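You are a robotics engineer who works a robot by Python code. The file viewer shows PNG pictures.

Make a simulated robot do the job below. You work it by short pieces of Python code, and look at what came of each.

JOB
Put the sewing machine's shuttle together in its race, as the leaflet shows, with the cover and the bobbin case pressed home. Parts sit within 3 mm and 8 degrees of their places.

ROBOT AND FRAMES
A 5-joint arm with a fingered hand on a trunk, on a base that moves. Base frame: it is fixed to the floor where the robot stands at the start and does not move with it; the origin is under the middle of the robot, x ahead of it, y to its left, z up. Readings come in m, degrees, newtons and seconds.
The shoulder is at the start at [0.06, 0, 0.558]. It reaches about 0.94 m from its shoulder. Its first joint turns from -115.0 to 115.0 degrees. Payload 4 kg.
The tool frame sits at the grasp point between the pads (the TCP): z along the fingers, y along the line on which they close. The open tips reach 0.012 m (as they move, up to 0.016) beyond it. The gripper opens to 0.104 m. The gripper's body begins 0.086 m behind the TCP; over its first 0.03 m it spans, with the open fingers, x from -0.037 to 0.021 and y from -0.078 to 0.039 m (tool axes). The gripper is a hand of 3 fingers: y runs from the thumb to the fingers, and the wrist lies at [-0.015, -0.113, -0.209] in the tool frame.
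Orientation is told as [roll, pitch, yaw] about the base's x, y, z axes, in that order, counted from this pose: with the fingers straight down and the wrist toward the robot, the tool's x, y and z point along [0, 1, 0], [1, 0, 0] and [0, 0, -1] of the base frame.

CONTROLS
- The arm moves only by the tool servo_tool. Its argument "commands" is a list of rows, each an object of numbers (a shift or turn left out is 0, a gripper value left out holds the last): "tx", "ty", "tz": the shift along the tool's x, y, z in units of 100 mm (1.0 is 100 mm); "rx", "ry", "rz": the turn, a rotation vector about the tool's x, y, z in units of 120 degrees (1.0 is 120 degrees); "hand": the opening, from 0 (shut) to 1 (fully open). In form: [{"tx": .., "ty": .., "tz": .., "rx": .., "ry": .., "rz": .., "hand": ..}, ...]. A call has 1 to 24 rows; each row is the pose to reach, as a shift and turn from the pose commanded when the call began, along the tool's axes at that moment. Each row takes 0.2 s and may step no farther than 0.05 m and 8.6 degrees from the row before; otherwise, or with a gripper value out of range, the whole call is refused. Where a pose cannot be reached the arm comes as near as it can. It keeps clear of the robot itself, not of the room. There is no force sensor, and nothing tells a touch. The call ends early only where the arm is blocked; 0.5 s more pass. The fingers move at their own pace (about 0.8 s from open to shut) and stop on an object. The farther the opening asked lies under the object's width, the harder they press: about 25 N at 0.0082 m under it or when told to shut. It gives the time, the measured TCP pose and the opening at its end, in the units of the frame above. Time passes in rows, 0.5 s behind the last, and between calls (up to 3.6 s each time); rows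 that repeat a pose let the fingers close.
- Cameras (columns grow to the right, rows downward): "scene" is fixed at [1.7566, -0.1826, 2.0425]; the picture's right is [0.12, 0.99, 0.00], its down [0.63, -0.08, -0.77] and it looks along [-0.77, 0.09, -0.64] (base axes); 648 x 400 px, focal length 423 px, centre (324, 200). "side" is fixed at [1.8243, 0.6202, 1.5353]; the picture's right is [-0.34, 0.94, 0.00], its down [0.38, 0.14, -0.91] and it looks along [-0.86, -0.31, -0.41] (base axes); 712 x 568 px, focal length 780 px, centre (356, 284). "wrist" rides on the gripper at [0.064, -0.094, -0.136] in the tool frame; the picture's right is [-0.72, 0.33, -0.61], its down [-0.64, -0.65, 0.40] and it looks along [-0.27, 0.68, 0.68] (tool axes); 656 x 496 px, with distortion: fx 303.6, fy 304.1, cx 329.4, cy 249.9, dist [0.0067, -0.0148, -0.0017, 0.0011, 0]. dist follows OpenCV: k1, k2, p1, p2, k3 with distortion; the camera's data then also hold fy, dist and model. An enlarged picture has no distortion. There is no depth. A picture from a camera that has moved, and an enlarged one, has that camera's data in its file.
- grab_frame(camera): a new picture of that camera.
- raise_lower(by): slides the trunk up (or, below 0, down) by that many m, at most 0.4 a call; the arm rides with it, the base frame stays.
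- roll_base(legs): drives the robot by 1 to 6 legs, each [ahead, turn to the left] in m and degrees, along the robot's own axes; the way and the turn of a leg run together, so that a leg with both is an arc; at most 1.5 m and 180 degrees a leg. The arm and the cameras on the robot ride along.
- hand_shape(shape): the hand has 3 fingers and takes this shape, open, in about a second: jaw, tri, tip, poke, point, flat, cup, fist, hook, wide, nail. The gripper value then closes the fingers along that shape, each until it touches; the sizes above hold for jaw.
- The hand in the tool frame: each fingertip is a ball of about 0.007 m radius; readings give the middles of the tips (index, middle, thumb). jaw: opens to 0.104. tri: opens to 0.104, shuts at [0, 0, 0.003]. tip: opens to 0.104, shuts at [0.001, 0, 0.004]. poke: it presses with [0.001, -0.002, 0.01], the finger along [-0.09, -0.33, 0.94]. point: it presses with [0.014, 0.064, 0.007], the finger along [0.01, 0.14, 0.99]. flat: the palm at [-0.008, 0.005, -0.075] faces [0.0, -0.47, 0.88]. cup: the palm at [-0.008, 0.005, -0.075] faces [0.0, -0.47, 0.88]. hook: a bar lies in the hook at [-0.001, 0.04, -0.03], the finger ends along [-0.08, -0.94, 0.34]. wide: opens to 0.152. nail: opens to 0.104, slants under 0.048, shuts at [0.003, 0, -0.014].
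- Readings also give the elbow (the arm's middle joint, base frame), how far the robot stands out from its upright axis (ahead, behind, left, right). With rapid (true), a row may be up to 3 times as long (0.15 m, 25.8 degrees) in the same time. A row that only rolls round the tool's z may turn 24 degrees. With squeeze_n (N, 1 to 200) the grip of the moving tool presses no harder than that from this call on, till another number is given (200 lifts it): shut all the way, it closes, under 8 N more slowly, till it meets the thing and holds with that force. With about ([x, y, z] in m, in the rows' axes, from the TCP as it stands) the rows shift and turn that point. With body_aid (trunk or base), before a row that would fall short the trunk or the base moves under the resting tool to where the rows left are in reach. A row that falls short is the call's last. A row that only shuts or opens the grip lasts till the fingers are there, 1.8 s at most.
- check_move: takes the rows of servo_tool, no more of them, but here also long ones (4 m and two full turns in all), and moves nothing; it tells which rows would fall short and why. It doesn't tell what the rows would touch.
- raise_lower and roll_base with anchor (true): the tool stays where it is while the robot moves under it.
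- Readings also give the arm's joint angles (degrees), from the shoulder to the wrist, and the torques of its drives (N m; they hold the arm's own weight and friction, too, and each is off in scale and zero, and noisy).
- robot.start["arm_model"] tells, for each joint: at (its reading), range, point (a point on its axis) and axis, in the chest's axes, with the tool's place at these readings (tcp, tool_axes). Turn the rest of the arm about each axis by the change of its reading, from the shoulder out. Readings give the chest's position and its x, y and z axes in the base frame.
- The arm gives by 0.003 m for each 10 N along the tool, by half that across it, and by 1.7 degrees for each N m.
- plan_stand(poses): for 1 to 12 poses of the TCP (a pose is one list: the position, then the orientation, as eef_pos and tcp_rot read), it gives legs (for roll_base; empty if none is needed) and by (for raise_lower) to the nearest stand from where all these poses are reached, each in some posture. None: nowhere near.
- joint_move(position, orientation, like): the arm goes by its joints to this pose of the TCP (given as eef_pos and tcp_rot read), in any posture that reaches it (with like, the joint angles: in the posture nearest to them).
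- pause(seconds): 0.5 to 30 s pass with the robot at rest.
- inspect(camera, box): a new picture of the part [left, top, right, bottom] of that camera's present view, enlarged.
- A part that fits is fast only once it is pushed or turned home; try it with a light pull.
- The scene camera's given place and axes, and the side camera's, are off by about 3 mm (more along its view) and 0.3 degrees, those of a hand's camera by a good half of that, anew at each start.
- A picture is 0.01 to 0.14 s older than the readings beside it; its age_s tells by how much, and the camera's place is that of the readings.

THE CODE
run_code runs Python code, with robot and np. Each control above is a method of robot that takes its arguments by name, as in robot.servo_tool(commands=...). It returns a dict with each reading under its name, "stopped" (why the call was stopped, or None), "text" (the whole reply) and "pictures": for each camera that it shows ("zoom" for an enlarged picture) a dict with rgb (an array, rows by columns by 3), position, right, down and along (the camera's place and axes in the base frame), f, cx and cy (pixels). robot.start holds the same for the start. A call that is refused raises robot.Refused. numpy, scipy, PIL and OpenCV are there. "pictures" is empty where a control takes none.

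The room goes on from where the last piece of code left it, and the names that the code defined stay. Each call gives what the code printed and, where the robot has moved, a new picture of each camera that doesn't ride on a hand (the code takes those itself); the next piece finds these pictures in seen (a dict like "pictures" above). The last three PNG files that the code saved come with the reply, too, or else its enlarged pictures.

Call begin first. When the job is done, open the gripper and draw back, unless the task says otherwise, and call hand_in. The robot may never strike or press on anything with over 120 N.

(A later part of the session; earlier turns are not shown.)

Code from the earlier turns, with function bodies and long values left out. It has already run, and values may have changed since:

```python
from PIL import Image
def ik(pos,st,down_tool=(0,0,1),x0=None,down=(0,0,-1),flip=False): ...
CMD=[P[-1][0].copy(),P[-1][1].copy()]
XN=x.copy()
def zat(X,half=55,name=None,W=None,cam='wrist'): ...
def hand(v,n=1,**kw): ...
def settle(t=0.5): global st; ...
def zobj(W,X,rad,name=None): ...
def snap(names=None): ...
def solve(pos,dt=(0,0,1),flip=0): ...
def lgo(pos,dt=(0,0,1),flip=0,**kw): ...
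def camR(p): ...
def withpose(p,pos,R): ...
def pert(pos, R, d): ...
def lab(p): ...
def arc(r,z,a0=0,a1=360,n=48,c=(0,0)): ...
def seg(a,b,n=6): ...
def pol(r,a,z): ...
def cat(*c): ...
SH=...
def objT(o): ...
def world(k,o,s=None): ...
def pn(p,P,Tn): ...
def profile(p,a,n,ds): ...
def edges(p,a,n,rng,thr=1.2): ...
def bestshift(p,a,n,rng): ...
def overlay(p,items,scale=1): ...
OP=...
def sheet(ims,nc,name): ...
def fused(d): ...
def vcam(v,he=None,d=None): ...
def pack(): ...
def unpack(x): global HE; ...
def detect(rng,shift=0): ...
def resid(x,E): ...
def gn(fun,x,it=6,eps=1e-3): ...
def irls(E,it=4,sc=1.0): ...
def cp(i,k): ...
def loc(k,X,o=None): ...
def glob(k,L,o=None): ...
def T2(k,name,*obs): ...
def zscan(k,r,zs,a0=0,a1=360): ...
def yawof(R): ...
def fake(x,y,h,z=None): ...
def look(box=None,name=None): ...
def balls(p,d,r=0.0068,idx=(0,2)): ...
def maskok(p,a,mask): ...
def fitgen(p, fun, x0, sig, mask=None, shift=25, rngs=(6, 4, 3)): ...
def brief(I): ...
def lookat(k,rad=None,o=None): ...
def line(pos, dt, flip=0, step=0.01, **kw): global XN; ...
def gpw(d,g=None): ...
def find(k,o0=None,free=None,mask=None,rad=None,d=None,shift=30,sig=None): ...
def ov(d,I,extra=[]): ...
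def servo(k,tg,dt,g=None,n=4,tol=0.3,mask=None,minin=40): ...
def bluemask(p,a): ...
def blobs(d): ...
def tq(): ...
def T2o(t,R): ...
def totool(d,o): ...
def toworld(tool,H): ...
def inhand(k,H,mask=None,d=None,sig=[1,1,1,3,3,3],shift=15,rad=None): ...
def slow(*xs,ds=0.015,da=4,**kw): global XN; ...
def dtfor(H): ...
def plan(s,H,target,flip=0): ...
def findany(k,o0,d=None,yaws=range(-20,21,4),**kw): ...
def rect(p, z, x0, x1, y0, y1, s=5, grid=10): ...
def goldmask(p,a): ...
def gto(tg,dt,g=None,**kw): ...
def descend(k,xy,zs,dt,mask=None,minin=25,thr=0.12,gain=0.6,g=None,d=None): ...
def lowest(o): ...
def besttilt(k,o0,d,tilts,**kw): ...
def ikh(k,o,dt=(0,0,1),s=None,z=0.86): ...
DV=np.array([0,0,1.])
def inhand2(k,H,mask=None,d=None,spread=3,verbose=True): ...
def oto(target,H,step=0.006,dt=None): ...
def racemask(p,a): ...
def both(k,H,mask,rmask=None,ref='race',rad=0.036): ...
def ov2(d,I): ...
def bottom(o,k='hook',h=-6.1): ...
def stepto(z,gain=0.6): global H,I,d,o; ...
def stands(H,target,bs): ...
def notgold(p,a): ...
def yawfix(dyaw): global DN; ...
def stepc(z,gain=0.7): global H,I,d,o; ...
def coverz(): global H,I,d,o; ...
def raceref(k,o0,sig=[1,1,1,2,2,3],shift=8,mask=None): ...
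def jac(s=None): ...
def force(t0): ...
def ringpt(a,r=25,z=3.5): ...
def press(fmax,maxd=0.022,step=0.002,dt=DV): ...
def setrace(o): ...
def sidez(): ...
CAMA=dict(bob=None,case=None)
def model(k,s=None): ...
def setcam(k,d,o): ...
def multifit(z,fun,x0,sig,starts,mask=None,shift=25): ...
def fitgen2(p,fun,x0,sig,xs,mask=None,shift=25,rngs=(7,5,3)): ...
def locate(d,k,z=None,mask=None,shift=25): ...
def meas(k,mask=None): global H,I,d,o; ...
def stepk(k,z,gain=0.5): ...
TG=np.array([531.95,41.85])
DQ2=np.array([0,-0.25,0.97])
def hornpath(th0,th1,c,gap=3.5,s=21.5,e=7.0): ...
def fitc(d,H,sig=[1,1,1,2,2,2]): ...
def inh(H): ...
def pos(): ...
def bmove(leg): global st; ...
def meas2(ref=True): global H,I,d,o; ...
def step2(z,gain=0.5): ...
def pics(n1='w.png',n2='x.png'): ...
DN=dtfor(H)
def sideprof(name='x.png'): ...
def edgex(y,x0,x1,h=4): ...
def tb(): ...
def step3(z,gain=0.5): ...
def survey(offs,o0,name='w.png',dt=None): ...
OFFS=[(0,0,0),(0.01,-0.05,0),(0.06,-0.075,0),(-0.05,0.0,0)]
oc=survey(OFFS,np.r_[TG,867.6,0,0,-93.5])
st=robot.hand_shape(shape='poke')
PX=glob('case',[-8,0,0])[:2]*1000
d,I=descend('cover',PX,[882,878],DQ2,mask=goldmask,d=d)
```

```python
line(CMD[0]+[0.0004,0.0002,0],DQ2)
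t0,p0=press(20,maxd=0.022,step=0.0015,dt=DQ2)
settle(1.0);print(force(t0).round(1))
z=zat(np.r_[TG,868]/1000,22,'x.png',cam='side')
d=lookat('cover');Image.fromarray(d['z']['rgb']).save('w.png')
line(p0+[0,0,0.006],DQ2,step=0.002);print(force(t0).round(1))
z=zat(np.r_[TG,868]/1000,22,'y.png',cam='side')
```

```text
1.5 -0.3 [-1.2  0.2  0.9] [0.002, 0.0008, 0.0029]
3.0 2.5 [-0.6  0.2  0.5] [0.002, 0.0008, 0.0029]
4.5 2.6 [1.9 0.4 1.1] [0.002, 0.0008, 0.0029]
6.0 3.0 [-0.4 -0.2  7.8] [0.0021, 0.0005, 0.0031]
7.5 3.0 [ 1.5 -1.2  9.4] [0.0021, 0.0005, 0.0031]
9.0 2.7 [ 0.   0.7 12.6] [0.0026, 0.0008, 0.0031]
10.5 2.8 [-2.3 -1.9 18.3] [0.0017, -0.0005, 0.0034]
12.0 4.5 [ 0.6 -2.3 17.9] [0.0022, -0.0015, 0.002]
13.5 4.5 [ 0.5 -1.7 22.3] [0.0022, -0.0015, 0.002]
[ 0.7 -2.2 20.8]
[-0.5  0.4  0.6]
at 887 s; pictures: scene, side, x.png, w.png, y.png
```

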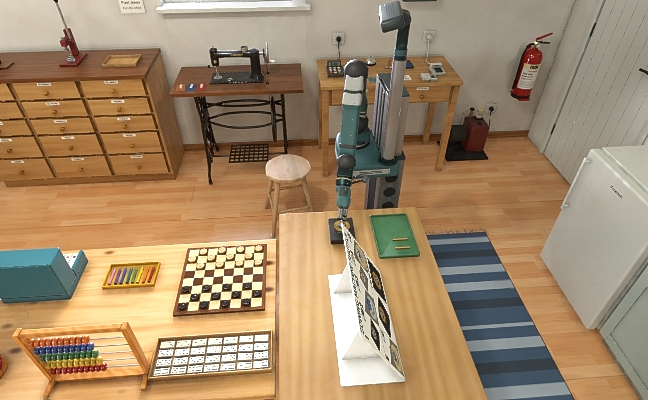

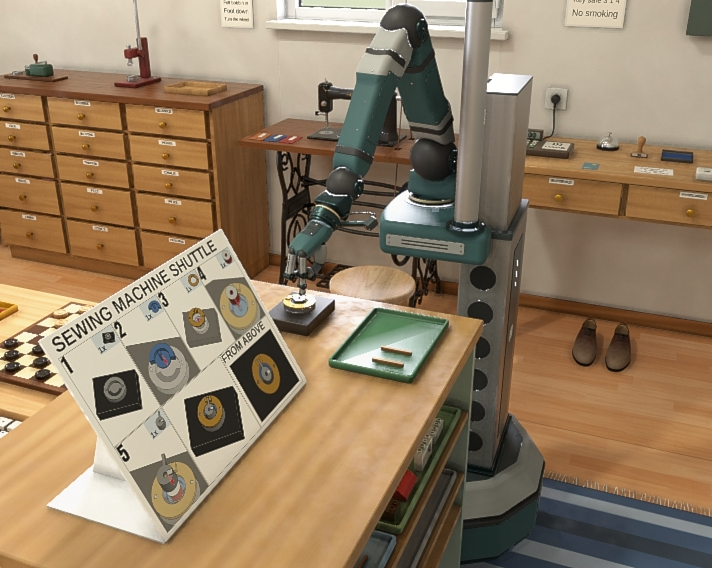

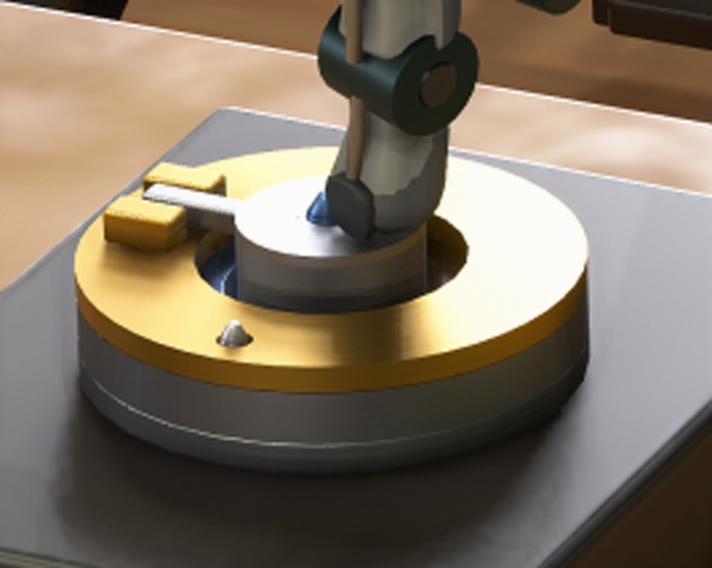

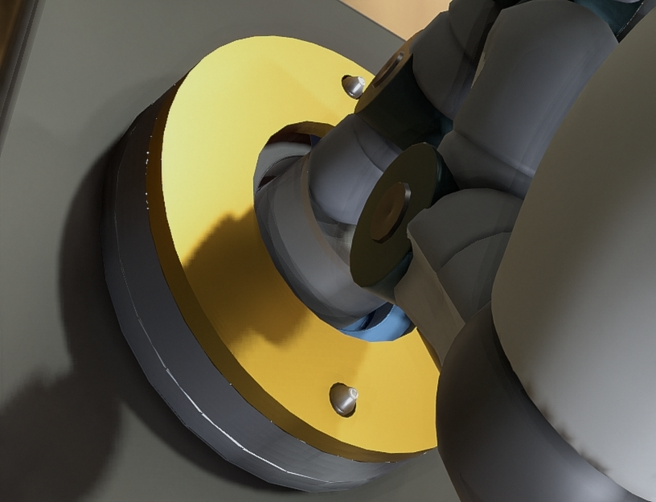

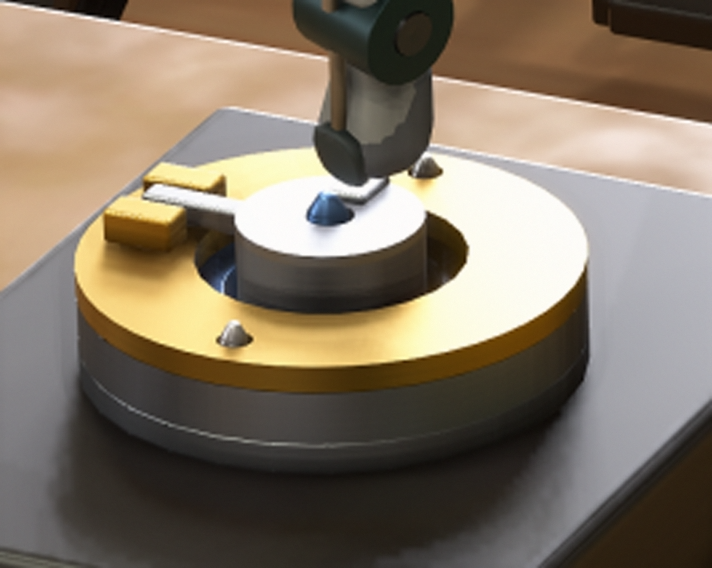

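```python
PX=glob('case',[7.5,0,0])[:2]*1000+[0,0.3];print(PX)
gto([*PX,884],DQ2,step=0.004)
d=lookat('cover');I=locate(d,'cover',mask=goldmask);print((gpw(d)*1000).round(2),I['n'],I['inl'],I['med'],I['x'].round(1),tq())
d,I=descend('cover',PX,[880,877.5],DQ2,mask=goldmask,d=d)
t0,p0=press(20,maxd=0.022,step=0.0015,dt=DQ2)
settle(1.0);print(force(t0).round(1))
z=zat(np.r_[TG,868]/1000,22,'x.png',cam='side')
line(p0+[0,0,0.006],DQ2,step=0.002);print(force(t0).round(1))
line(CMD[0]+[0,0,0.025],DV,step=0.006)
z=zat(np.r_[TG,868]/1000,22,'y.png',cam='side')
st=robot.hand_shape(shape='tri');hand(0.7,3,squeeze_n=200)
oc2=survey(OFFS,np.r_[OP['case'][:2],867.6,0,0,-94.],name='w.png')
```

```text
[531.6477  35.0033]
[530.89  35.59 883.37] 102 98 0.15 [ 0.  -0.   0.6 -0.  -0.  -0. ] [ -0.04 -12.13  -5.18  -0.83   0.1 ]
880 [531.19  34.84 879.93] 103 99 0.14 [  0.04 -12.34  -5.13  -0.83   0.09]
877.5 [531.64  34.09 877.63] 99 97 0.14 [ -0.23 -11.84  -5.33  -0.85   0.11]
1.5 2.6 [ 1.   0.2 -0.9] [0.0017, 0.0011, 0.0028]
3.0 2.5 [ 1.4 -0.1 -0.6] [0.0017, 0.0011, 0.0028]
4.5 2.9 [ 3.  -1.8  1.5] [0.0019, -0.0011, 0.003]
6.0 2.9 [3.  0.  4.3] [0.0027, -0.0002, 0.003]
7.5 2.8 [0.2 1.4 9.8] [0.0027, -0.0002, 0.003]
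9.0 2.9 [-0.5 -1.5 13.4] [0.0027, -0.0002, 0.003]
10.5 2.9 [-1.7 -2.4 16.2] [0.0027, -0.0002, 0.003]
12.0 3.5 [-2.  -2.1 17.9] [0.0027, -0.0002, 0.003]
13.5 2.9 [-1.9 -3.5 22.1] [0.0027, -0.0002, 0.003]
[-0.7 -3.9 20. ]
[ 1.6  0.3 -1.2]
(0, 0, 0) 101 101 0.13 [0.38 0.31 0.03] [532.56  42.4  867.6   -0.    -0.   -94.85] 80 77 0.28 [ 0.41 -0.52 -1.  ]
(0.01, -0.05, 0) 111 111 0.14 [-0.41  0.55  0.74] [532.51  42.5  867.6   -0.    -0.   -94.95] 80 78 0.33 [ 0.31 -0.26 -1.  ]
(0.06, -0.075, 0) 108 107 0.14 [-0.57  0.11  0.08] [532.38  42.61 867.6   -0.     0.   -94.91] 80 78 0.24 [ 0.02 -0.12 -1.  ]
(-0.05, 0.0, 0) 116 114 0.12 [-0.27  1.18  0.36] [532.68  42.38 867.6   -0.    -0.   -94.54] 79 74 0.26 [ 0.69 -0.55 -1.  ]
RESULT [532.36  42.64 868.07   0.     0.   -94.81] [ 0.   -0.   -0.    0.02 -0.01 -0.03  0.01  0.01]
at 912 s; pictures: scene, side, x.png, y.png, w.png
```

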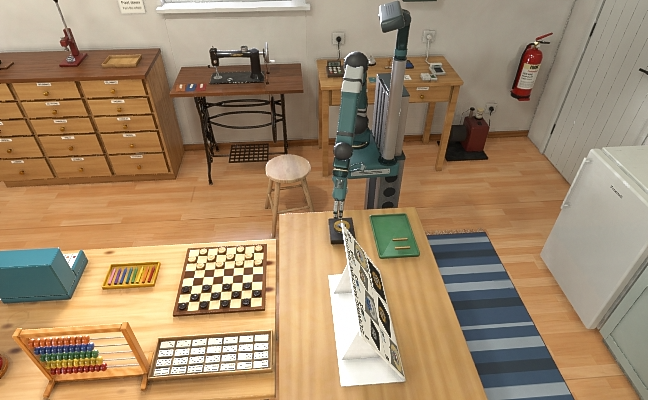

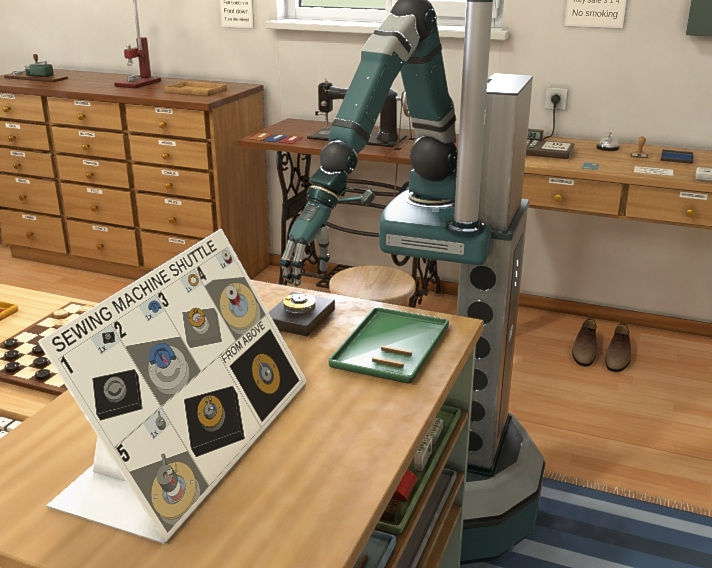

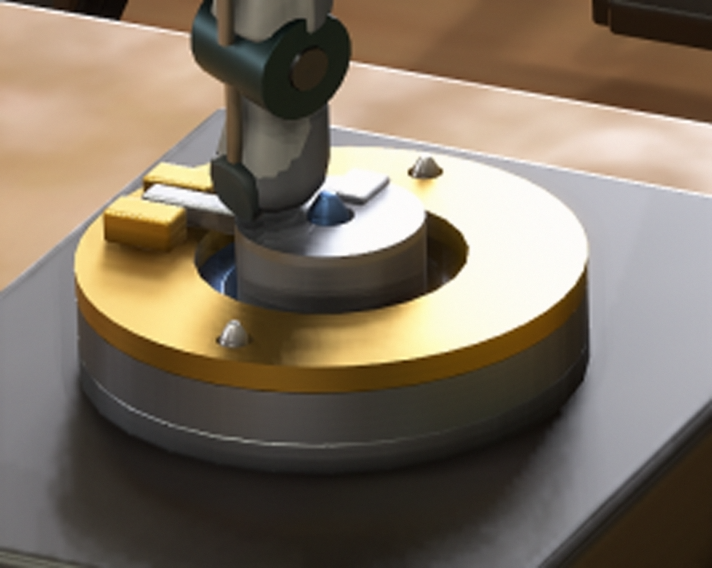

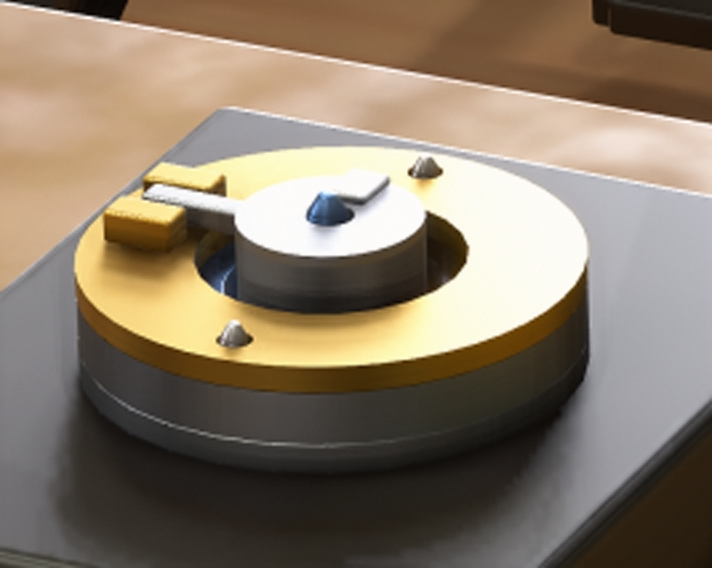

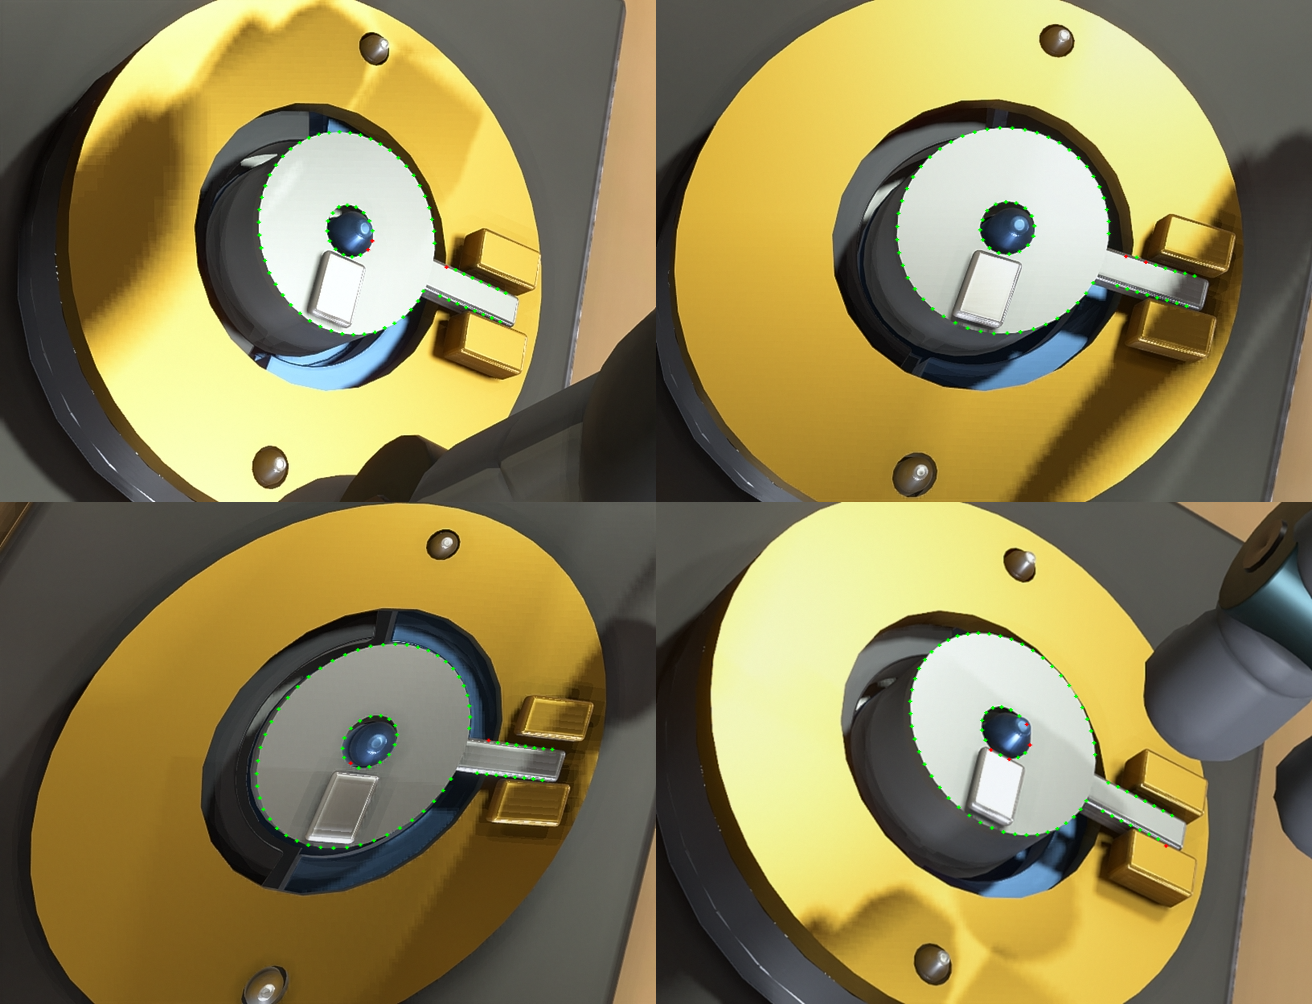

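```python
OP['case']=oc2.copy()
line([0.531,0.043,0.905],DV,step=0.01)
st=robot.hand_shape(shape='nail');print(st['fingertips'],st['opening'])
for v in [0.26,0.32]:
    hand(v,4);print(v,st['fingertips'],st['opening'])
z=zat(np.r_[TG,888]/1000,34,'x.png',cam='side')
d=lookat('cover',0.05);Image.fromarray(d['z']['rgb']).save('w.png')
```

```text
[[0.0006, 0.0579, 0.0018], [-0.0097, -0.0037, -0.042], [0.0001, -0.0595, 0.0013]] 0.0904
0.26 [[0.0006, 0.0217, -0.0134], [-0.0091, -0.0038, -0.047], [0.0026, -0.0208, -0.0151]] 0.0277
0.32 [[0.002, 0.0237, -0.0141], [-0.0091, -0.0038, -0.047], [0.0021, -0.024, -0.0147]] 0.0332
at 918 s; pictures: scene, side, x.png, w.png
```

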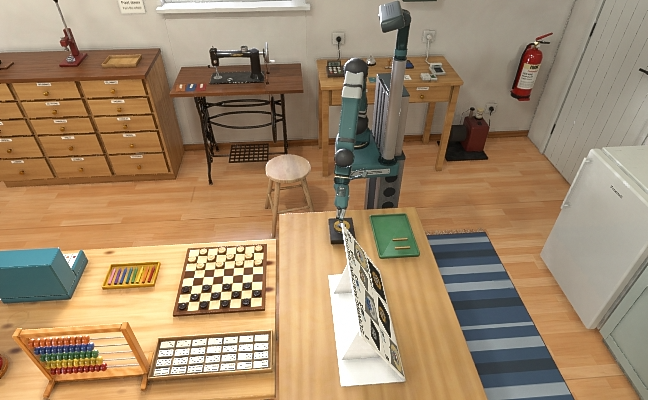

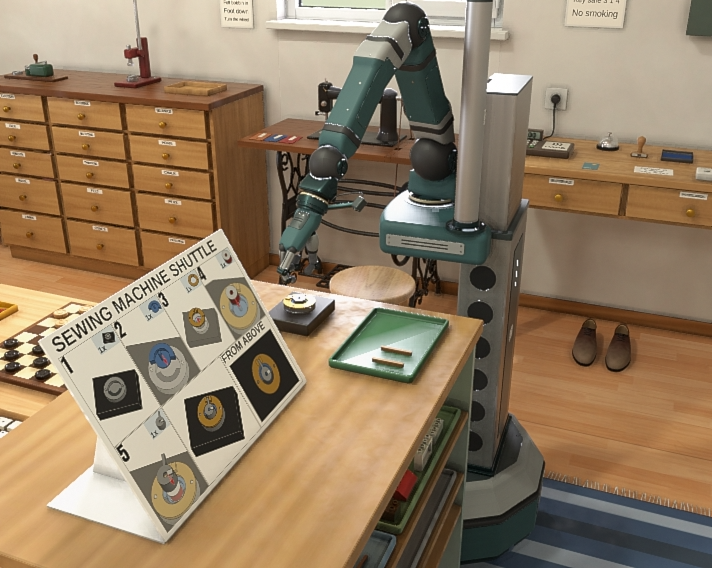

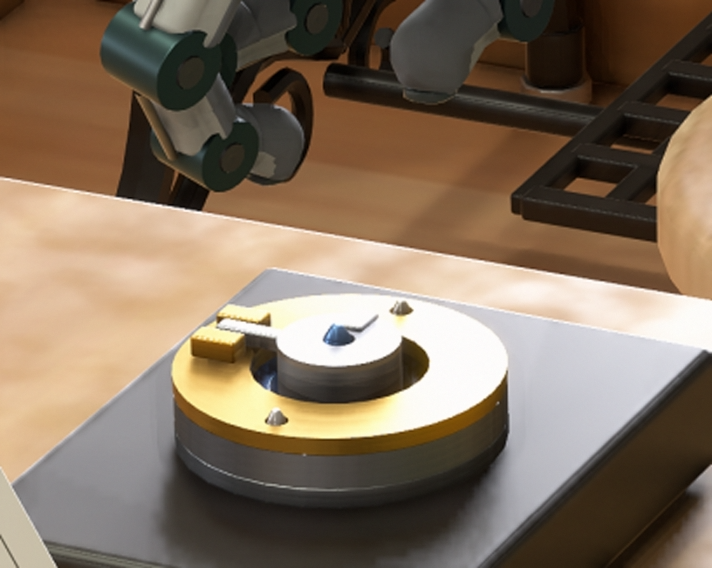

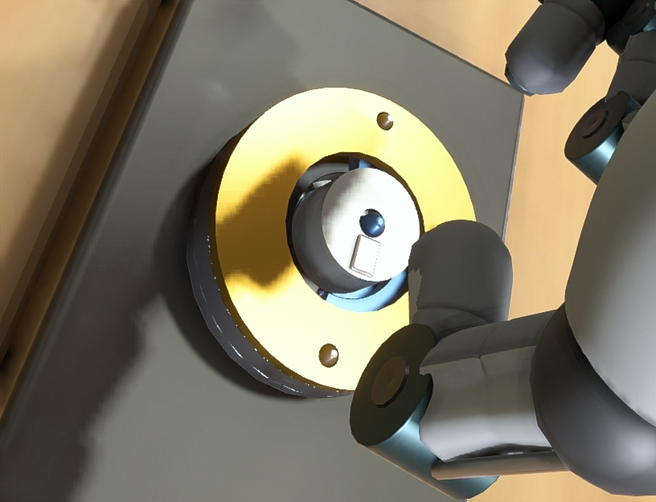

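```python
GP=np.array([0.0017,0.0,-0.0143]);DT=np.array([0,-0.025,1.])
hand(0.29,3);print(st['fingertips'])
CX=OP['case'][:2]
gto([*CX,888],DT,step=0.006)
d=lookat('cover');I=locate(d,'cover',mask=goldmask);print((gpw(d)*1000).round(2),I['n'],I['inl'],I['med'],I['x'].round(1),tq())
d,I=descend('cover',CX,[879,874.5,872.5,871.3],DT,mask=goldmask,d=d)
Image.fromarray(ov(d,I)).save('w.png')
z=zat(np.r_[TG,868]/1000,22,'x.png',cam='side')
```

```text
[[0.0024, 0.0217, -0.0137], [-0.0091, -0.0038, -0.047], [0.0014, -0.0234, -0.0152]]
[532.15  42.97 886.22] 82 80 0.17 [ 0.3  0.1 -0.2  0.  -0.  -0. ] [  0.03 -13.48  -5.63  -0.66   0.09]
879 [532.43  42.66 878.7 ] 71 66 0.19 [  0.06 -13.46  -5.54  -0.67   0.08]
874.5 [531.79  42.85 874.62] 62 57 0.19 [  0.03 -13.56  -5.45  -0.67   0.07]
872.5 [531.97  42.94 872.59] 64 57 0.25 [  0.06 -13.56  -5.45  -0.69   0.07]
871.3 [532.03  42.05 871.47] 63 56 0.23 [  0.03 -13.6   -5.36  -0.67   0.07]
at 925 s; pictures: scene, side, w.png, x.png
```

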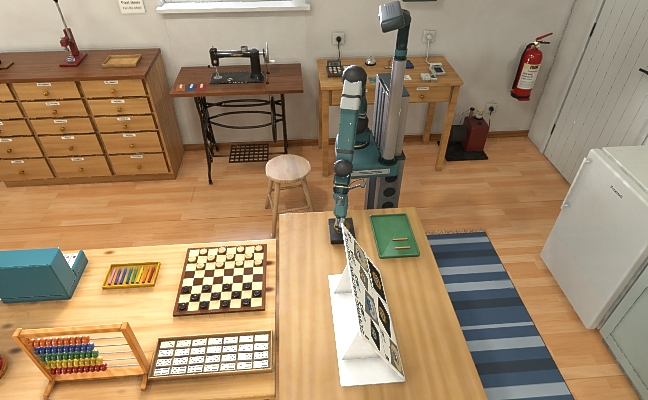

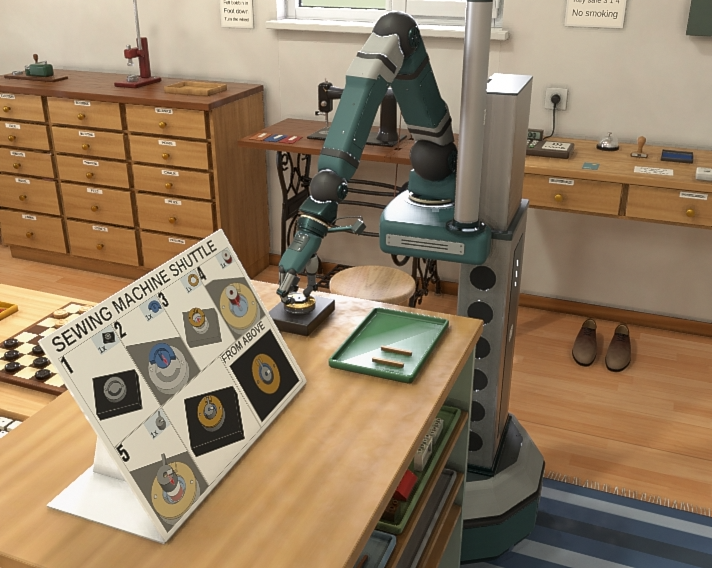

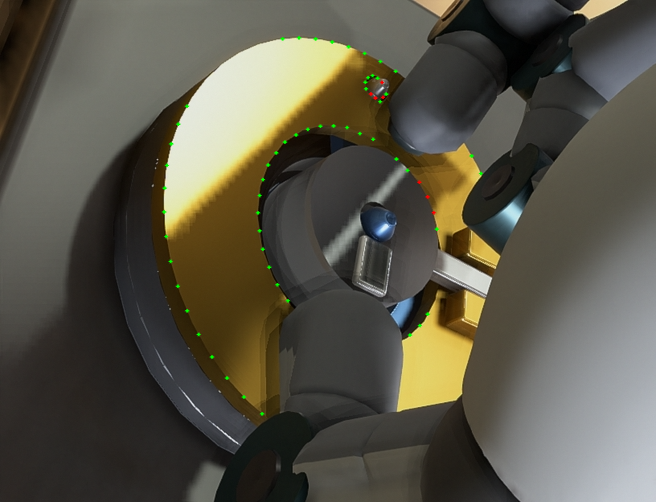

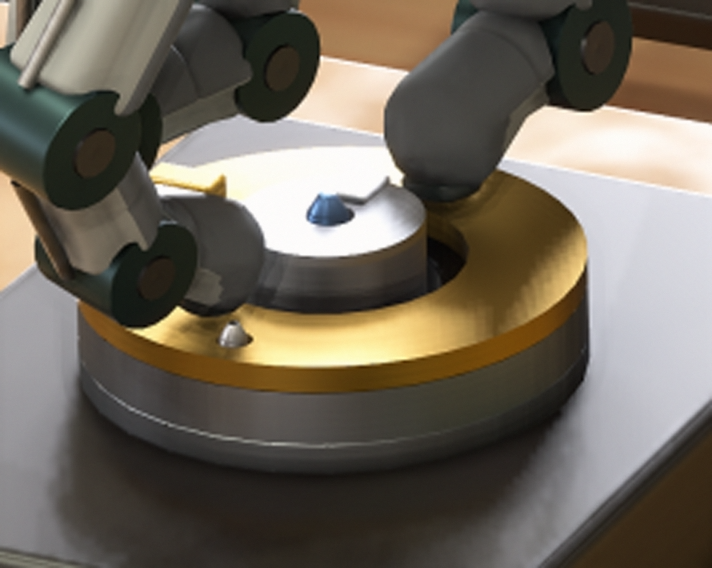

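```python
t0=tq()
line(CMD[0]+[0,0.0003,-0.0007],DT);print(force(t0).round(1),tq())
hand(0,4,squeeze_n=4);print(st['opening'],st['fingertips'],force(t0).round(1),tq())
ims=[zat(np.r_[TG,868]/1000,22,cam='side')['rgb']]
z0=st['eef_pos'][2]
for i in range(7):
    line(CMD[0]+[0,0,0.0008],DT);F=force(t0);print(i,round((st['eef_pos'][2]-z0)*1000,1),F.round(1),(tq()-t0).round(2),st['opening'])
    if F[2]<-2.5 or st['opening']<0.012:break
ims.append(zat(np.r_[TG,868]/1000,22,cam='side')['rgb'])
sheet(ims,2,'x.png')
d=lookat('cover');Image.fromarray(d['z']['rgb']).save('w.png')
```

```text
[-0.4 -0.4  0.5] [ -0.17 -13.24  -5.62  -0.62   0.1 ]
0.0187 [[0.0026, 0.0162, -0.0134], [-0.009, -0.0038, -0.0527], [0.0015, -0.0172, -0.015]] [ 1.3 -0.2  1.6] [  0.13 -12.45  -4.36  -0.18   0.04]
0 0.1 [ 2.5 -0.8  0.4] [ 0.01  0.6   1.62  0.56 -0.02] 0.0187
1 0.5 [ 2.7 -0.9 -0.7] [-0.02  0.16  1.2   0.5  -0.02] 0.0186
2 -1.0 [ 0.3 -1.  -1.1] [-0.41 -0.58  0.19 -0.05  0.05] 0.0182
3 -0.9 [ 0.6 -1.4 -2.1] [-0.63 -0.75 -0.57  0.01  0.05] 0.0182
4 1.0 [ 0.4 -1.  -1.9] [-0.48 -0.79 -0.52 -0.06  0.02] 0.017
5 1.3 [ 1.  -2.  -2.3] [-0.78 -1.02  0.17  0.02  0.07] 0.0163
6 3.8 [ 0.1 -0.1  0.4] [ 0.09  0.44 -0.2   0.13  0.03] 0.0162
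at 931 s; pictures: scene, side, x.png, w.png
```

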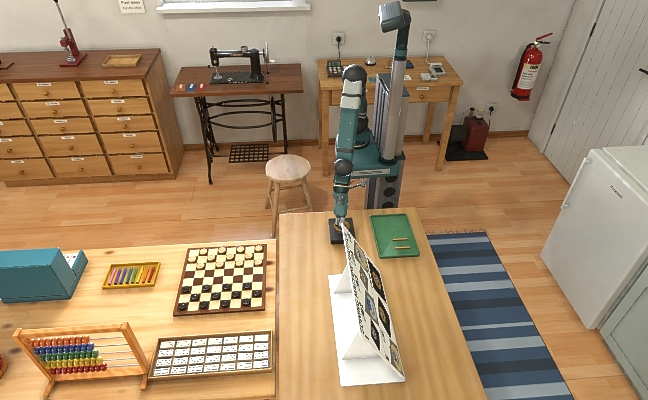

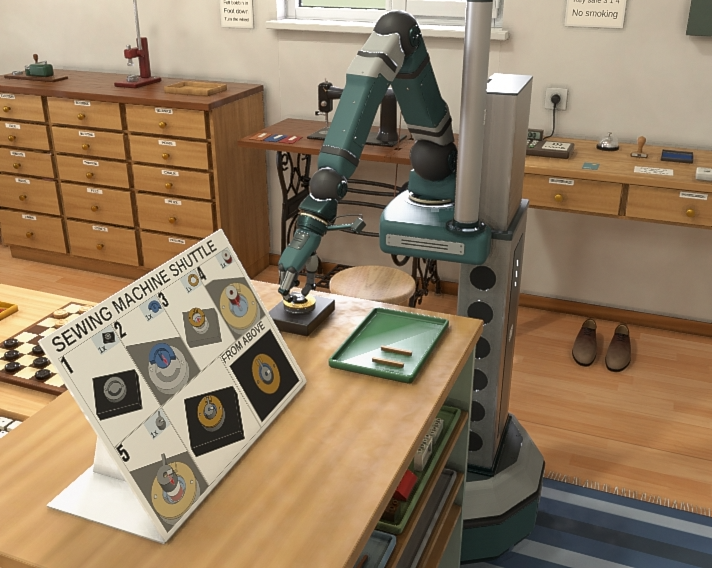

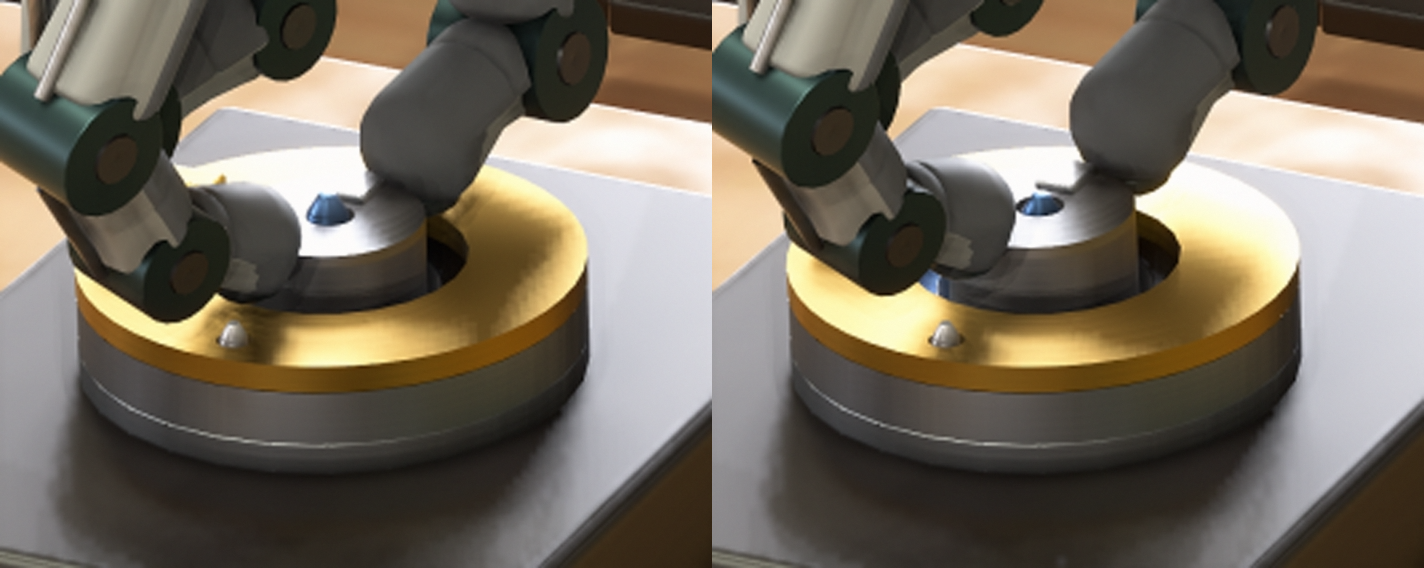

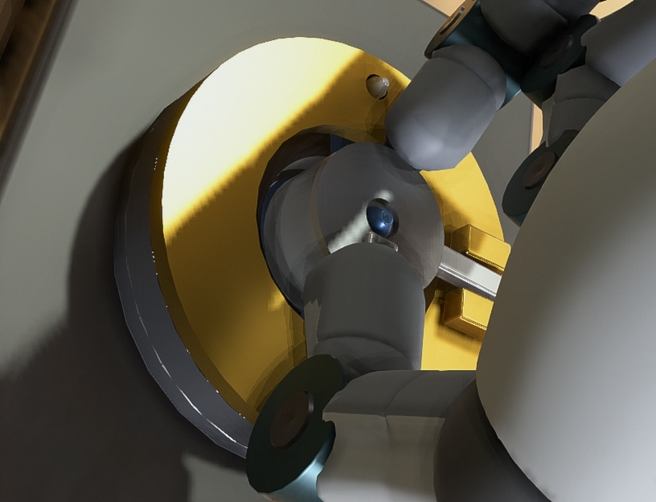

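```python
hand(0.29,3);print(st['opening'])
line(CMD[0]+[0,0,0.02],DT,step=0.004)
ims0=[zat(np.r_[TG,868]/1000,22,cam='side')['rgb']]
line([0.532,0.042,0.905],DV,step=0.01)
st=robot.hand_shape(shape='tri');hand(0.7,3,squeeze_n=200)
oc3=survey(OFFS,np.r_[OP['case'][:2],867.6,0,0,-94.],name='w.png')
sheet(ims0,1,'x.png')
```

```text
0.0304
(0, 0, 0) 101 101 0.12 [-0.04  0.05 -0.36] [532.62  42.12 867.6   -0.    -0.   -95.42] 78 76 0.13 [ 0.41 -0.52 -1.  ]
(0.01, -0.05, 0) 109 109 0.13 [-0.65  0.32 -0.03] [532.62  42.12 867.6   -0.    -0.   -93.81] 75 72 0.13 [ 0.31 -0.27 -1.  ]
(0.06, -0.075, 0) 108 108 0.12 [-0.55 -0.51  0.02] [532.58  42.15 867.6   -0.    -0.   -95.22] 77 74 0.22 [ 0.02 -0.12 -1.  ]
(-0.05, 0.0, 0) 117 113 0.15 [-0.12  0.53 -0.17] [532.63  42.15 867.6    0.     0.   -95.03] 79 75 0.17 [ 0.7  -0.54 -1.  ]
RESULT [532.59  42.15 867.66   0.     0.   -94.87] [-0.01  0.01 -0.01  0.02  0.01 -0.01  0.01 -0.02]
at 945 s; pictures: scene, side, w.png, x.png
```

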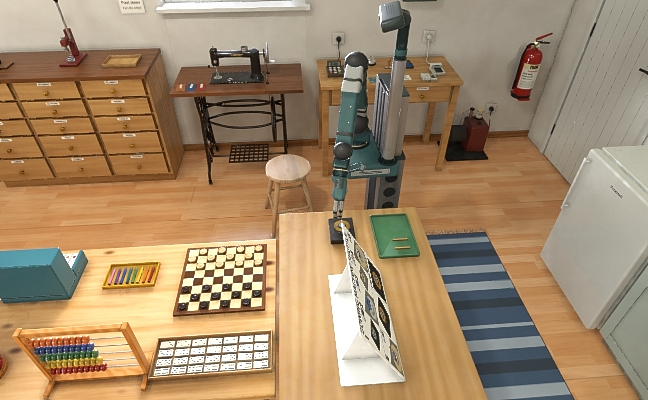

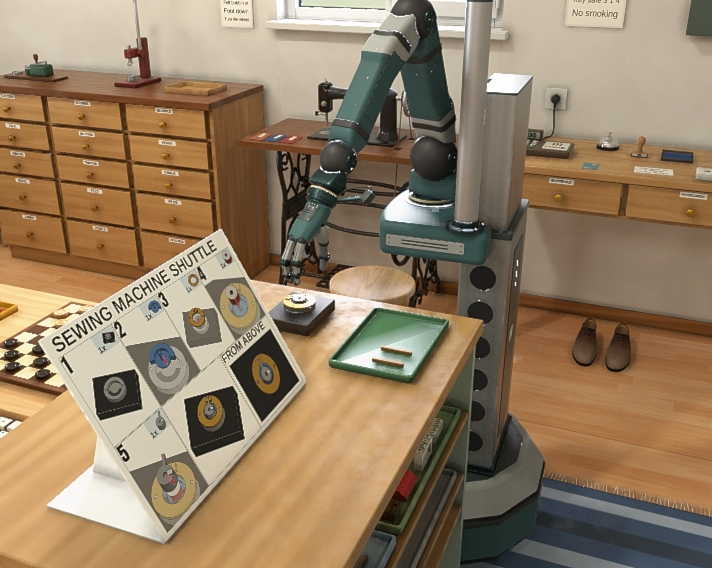

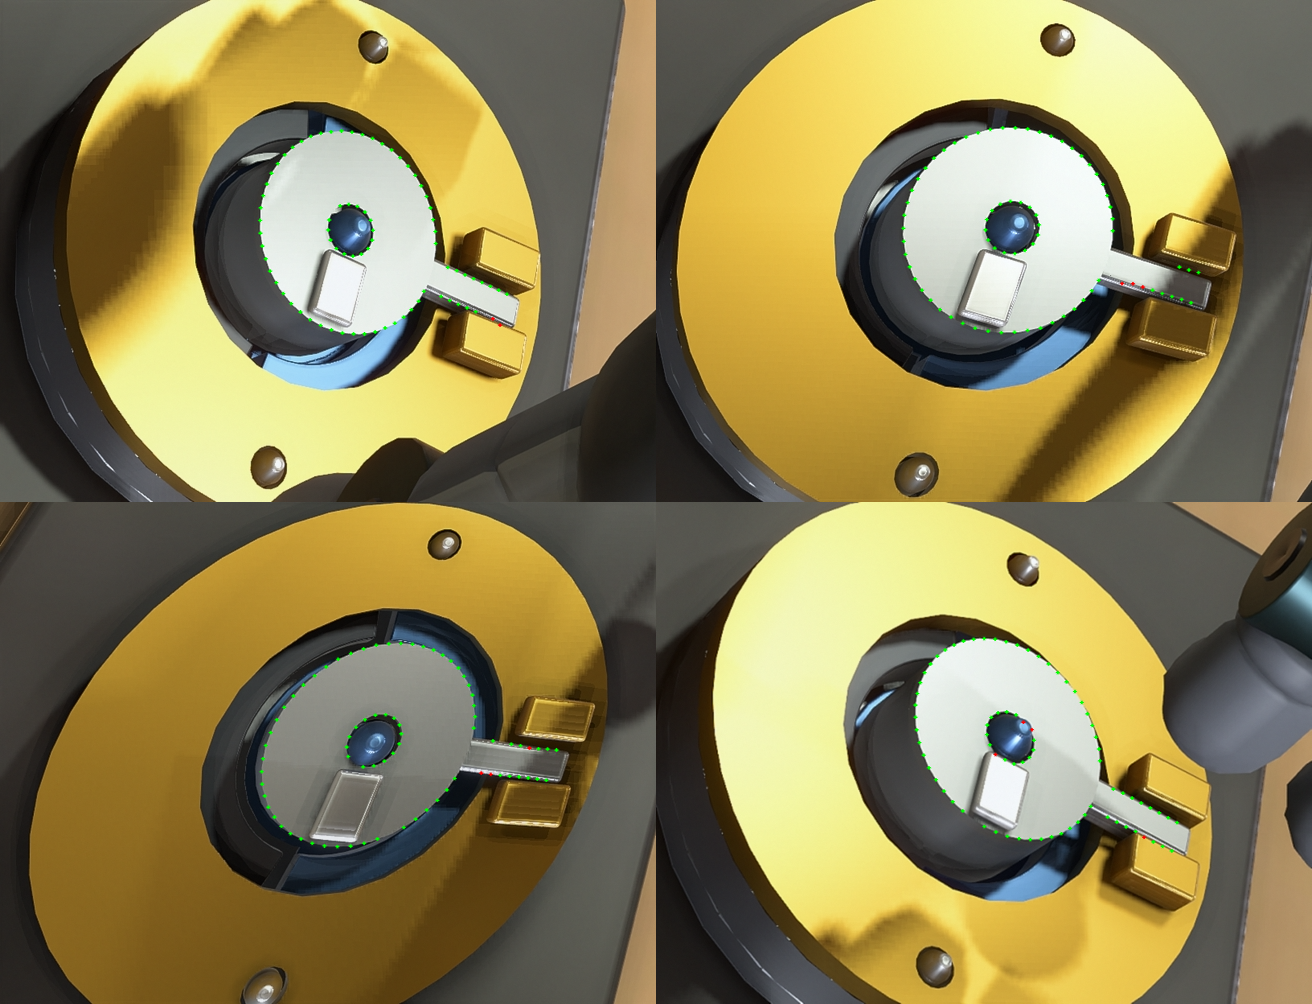

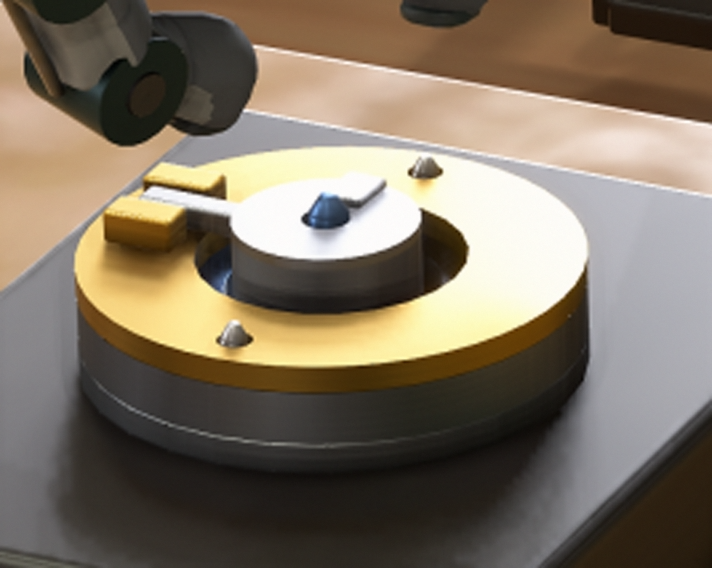

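```python
ims=[]
for sgn in (1,-1):
    P=glob('cover',[0,sgn*26.52,0])
    # camera straight over the pin
    p=P+[0,0,0.03]
    for _ in range(3):
        x,R,e=ik(p,st,DV,x0=XN);c=R@np.array([0.064,-0.094,-0.136]);p=np.r_[P[:2]-c[:2]+[0.0,0.0],0.885]
    line(p+[0,0,0.02],DV,step=0.012);line(p,DV,step=0.01)
    d=lookat('cover',0.036);I2=locate(d,'cover',mask=goldmask,shift=15)
    z=zobj(d['Wc'],P,0.008);print(sgn,I2['inl'],I2['med'],((d['cam'][0]-P)*1000).round(1));ims.append(np.asarray(z['rgb']))
    line(p+[0,0,0.02],DV,step=0.01)
line([0.545,0.03,0.905],DV,step=0.012);line([0.525,0.03,0.885],DV,step=0.01)
d=lookat('cover',0.036);I2=locate(d,'cover',mask=goldmask,shift=15)
v=d['cam'][0][:2]-OP['cover'][:2]/1000;a0=np.arctan2(v[1],v[0])
for da in (0,-0.9):
    P=np.r_[OP['cover'][:2]/1000+0.032*np.array([np.cos(a0+da),np.sin(a0+da)]),0.8595]
    z=zobj(d['Wc'],P,0.009);ims.append(np.asarray(z['rgb']))
sheet([i[:496,:656] for i in ims],2,'w.png');print([i.shape for i in ims],SH['race'])
```

```text
1 45 0.15 [ -0.1   0.4 156.9]
-1 110 0.13 [ -0.5   1.4 156.7]
[(502, 656, 3), (502, 656, 3), (502, 656, 3), (502, 656, 3)] [21.2895 31.9457 13.6723 74.1472]
at 958 s; pictures: scene, side, w.png
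```

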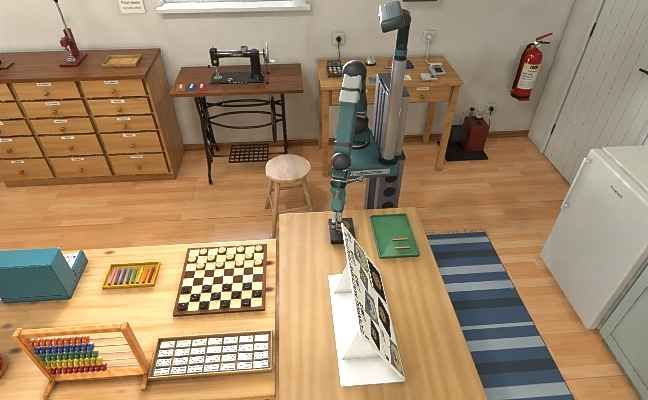

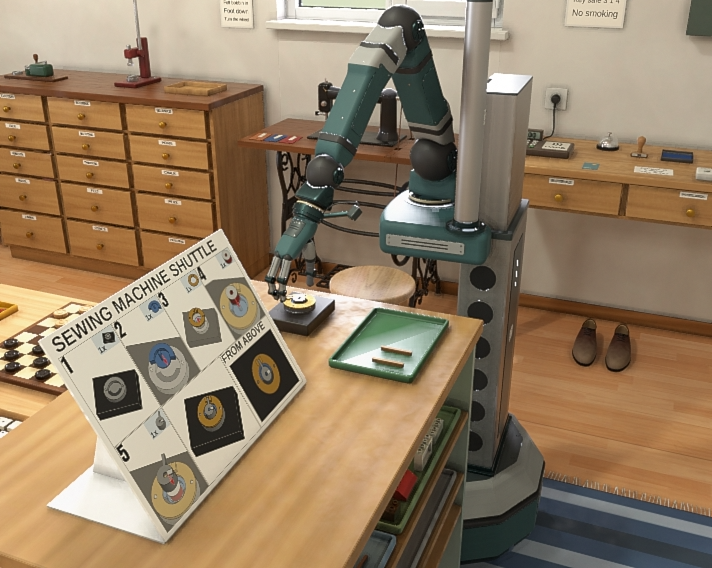

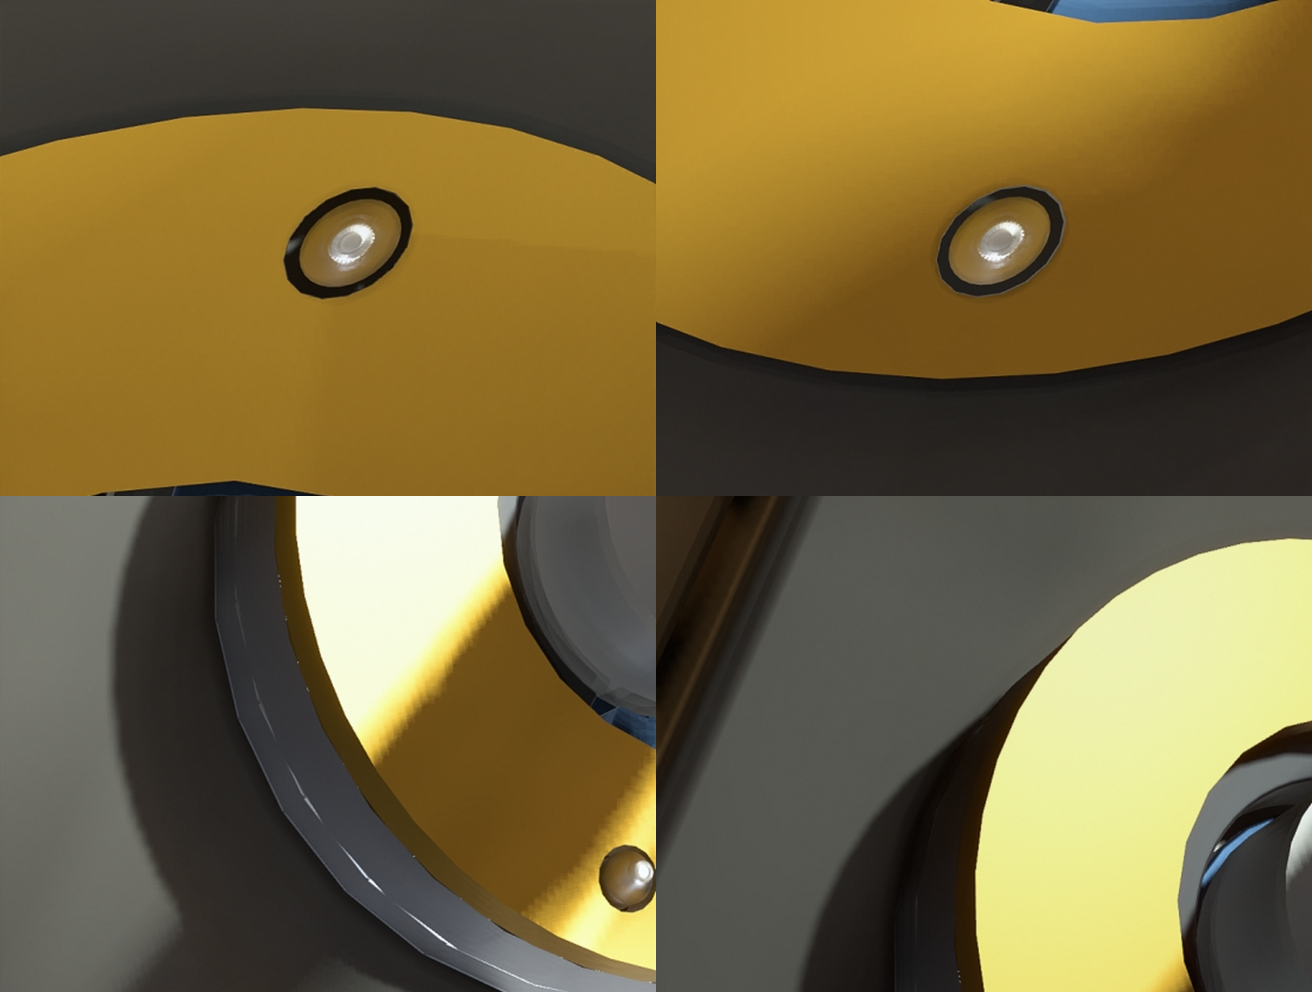

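```python
line([0.525,0.040,0.915],DV,step=0.01)
st=robot.hand_shape(shape='poke');hand(0,4,squeeze_n=200);print(st['fingertips'],st['opening'])
GP=np.array([0.002,0.0005,0.003]);ims=[]
for L,zz in (([-8,0,0],890),([7.5,0,0],884)):
    PX=glob('case',L)[:2]*1000
    gto([*PX,zz],DQ2,step=0.005)
    d=lookat('cover');I=locate(d,'cover',mask=goldmask);print((gpw(d)*1000).round(2),I['n'],I['inl'],I['med'],I['x'].round(1),tq())
    d,I=descend('cover',PX,[881,877.8],DQ2,mask=goldmask,d=d)
    t0,p0=press(20,maxd=0.022,step=0.0015,dt=DQ2)
    settle(1.0);print(force(t0).round(1))
    ims.append(zat(np.r_[TG,868]/1000,22,cam='side')['rgb'])
    line(p0+[0,0,0.006],DQ2,step=0.002)
    ims.append(zat(np.r_[TG,868]/1000,22,cam='side')['rgb'])
line(CMD[0]+[0,0,0.025],DV,step=0.006)
st=robot.hand_shape(shape='tri');hand(0.7,3,squeeze_n=200)
oc4=survey(OFFS,np.r_[OP['case'][:2],868.0,0,0,-94.8],name='w.png')
sheet(ims,2,'x.png')
```

```text
[[0.002, 0.0002, 0.0026], [-0.0094, -0.0037, -0.0469], [0.0057, -0.0026, -0.0414]] 0.0001
[532.71  51.07 889.85] 98 94 0.14 [-0.4  0.2  0.  -0.  -0.  -0. ] [  0.06 -12.13  -5.32  -0.78   0.09]
881 [533.15  50.69 880.27] 89 86 0.13 [  0.08 -12.49  -5.07  -0.83   0.09]
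877.8 [532.81  49.9  877.16] 86 85 0.14 [  0.07 -12.22  -5.02  -0.81   0.09]
1.5 2.8 [-0.7 -0.3  0.4] [0.002, 0.0002, 0.0026]
3.0 1.9 [1.2 0.1 1.3] [0.002, 0.0002, 0.0026]
4.5 1.9 [-1.9  3.5  6. ] [0.002, 0.0002, 0.0026]
6.0 2.0 [-1.9  2.   9.7] [0.002, 0.0002, 0.0026]
7.5 2.0 [-2.2  1.6 12.1] [0.002, 0.0002, 0.0026]
9.0 3.8 [ 0.3  0.2 15.2] [0.002, -0.0013, 0.0022]
10.5 3.7 [ 3.4 -6.3 17. ] [0.0056, -0.0031, 0.0009]
12.0 3.0 [ 8.8  2.  17.8] [0.0027, -0.0061, -0.0005]
13.5 3.0 [ 8.8  5.5 19.2] [0.0027, -0.0054, 0.0004]
15.0 3.0 [ 8.9  2.7 22.6] [0.0024, -0.0064, 0.0002]
[ 6.3  2.9 24.3]
[530.72  35.06 882.12] 101 99 0.14 [ 0.   0.9 -0.1 -0.  -0.  -0. ] [  0.07 -11.96  -5.22  -0.84   0.09]
881 [531.6   35.15 881.19] 101 99 0.17 [  0.06 -12.2   -5.13  -0.83   0.09]
877.8 [531.76  35.29 878.41] 101 99 0.17 [  0.06 -12.23  -5.1   -0.84   0.09]
1.5 0.7 [-0.3 -0.   0.3] [0.003, -0.0007, 0.0033]
3.0 2.9 [ 2.1 -1.  -1. ] [0.003, -0.0007, 0.0033]
4.5 2.7 [0.7 2.1 3. ] [0.0021, 0.0002, 0.0028]
6.0 2.8 [-1.7 -0.4  7.5] [0.0021, 0.0002, 0.0028]
7.5 2.8 [-2.1 -1.6  9.6] [0.0021, 0.0002, 0.0028]
9.0 2.8 [-1.6  0.5 13.8] [0.0013, -0.0006, 0.0033]
10.5 2.9 [-2.8 -2.2 18.3] [0.0013, -0.0006, 0.0033]
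12.0 2.9 [-0.4 -2.4 17.9] [0.0025, -0.0004, 0.003]
13.5 3.0 [-2.4 -3.3 22.9] [0.0022, 0.0014, 0.0023]
[ 2.1 -5.  22.6]
(0, 0, 0) 101 87 0.16 [0.39 0.11 0.31] [532.96  42.31 868.    -0.    -0.   -94.99] 74 69 0.17 [ 0.42 -0.53 -1.  ]
(0.01, -0.05, 0) 107 96 0.22 [ 0.18  0.02 -0.03] [532.93  42.36 868.    -0.    -0.   -94.97] 71 67 0.22 [ 0.32 -0.26 -1.  ]
(0.06, -0.075, 0) 99 94 0.18 [ 0.1  -0.13  0.22] [532.83  42.42 868.    -0.    -0.   -95.16] 70 66 0.21 [ 0.02 -0.12 -1.  ]
(-0.05, 0.0, 0) 106 93 0.18 [0.81 0.17 1.16] [532.98  42.31 868.    -0.    -0.   -96.63] 77 75 0.15 [ 0.7  -0.54 -1.  ]
RESULT [532.84  42.44 868.23   0.     0.   -95.44] [-0.02  0.   -0.01  0.01  0.01 -0.01  0.02 -0.  ]
at 999 s; pictures: scene, side, w.png, x.png
```

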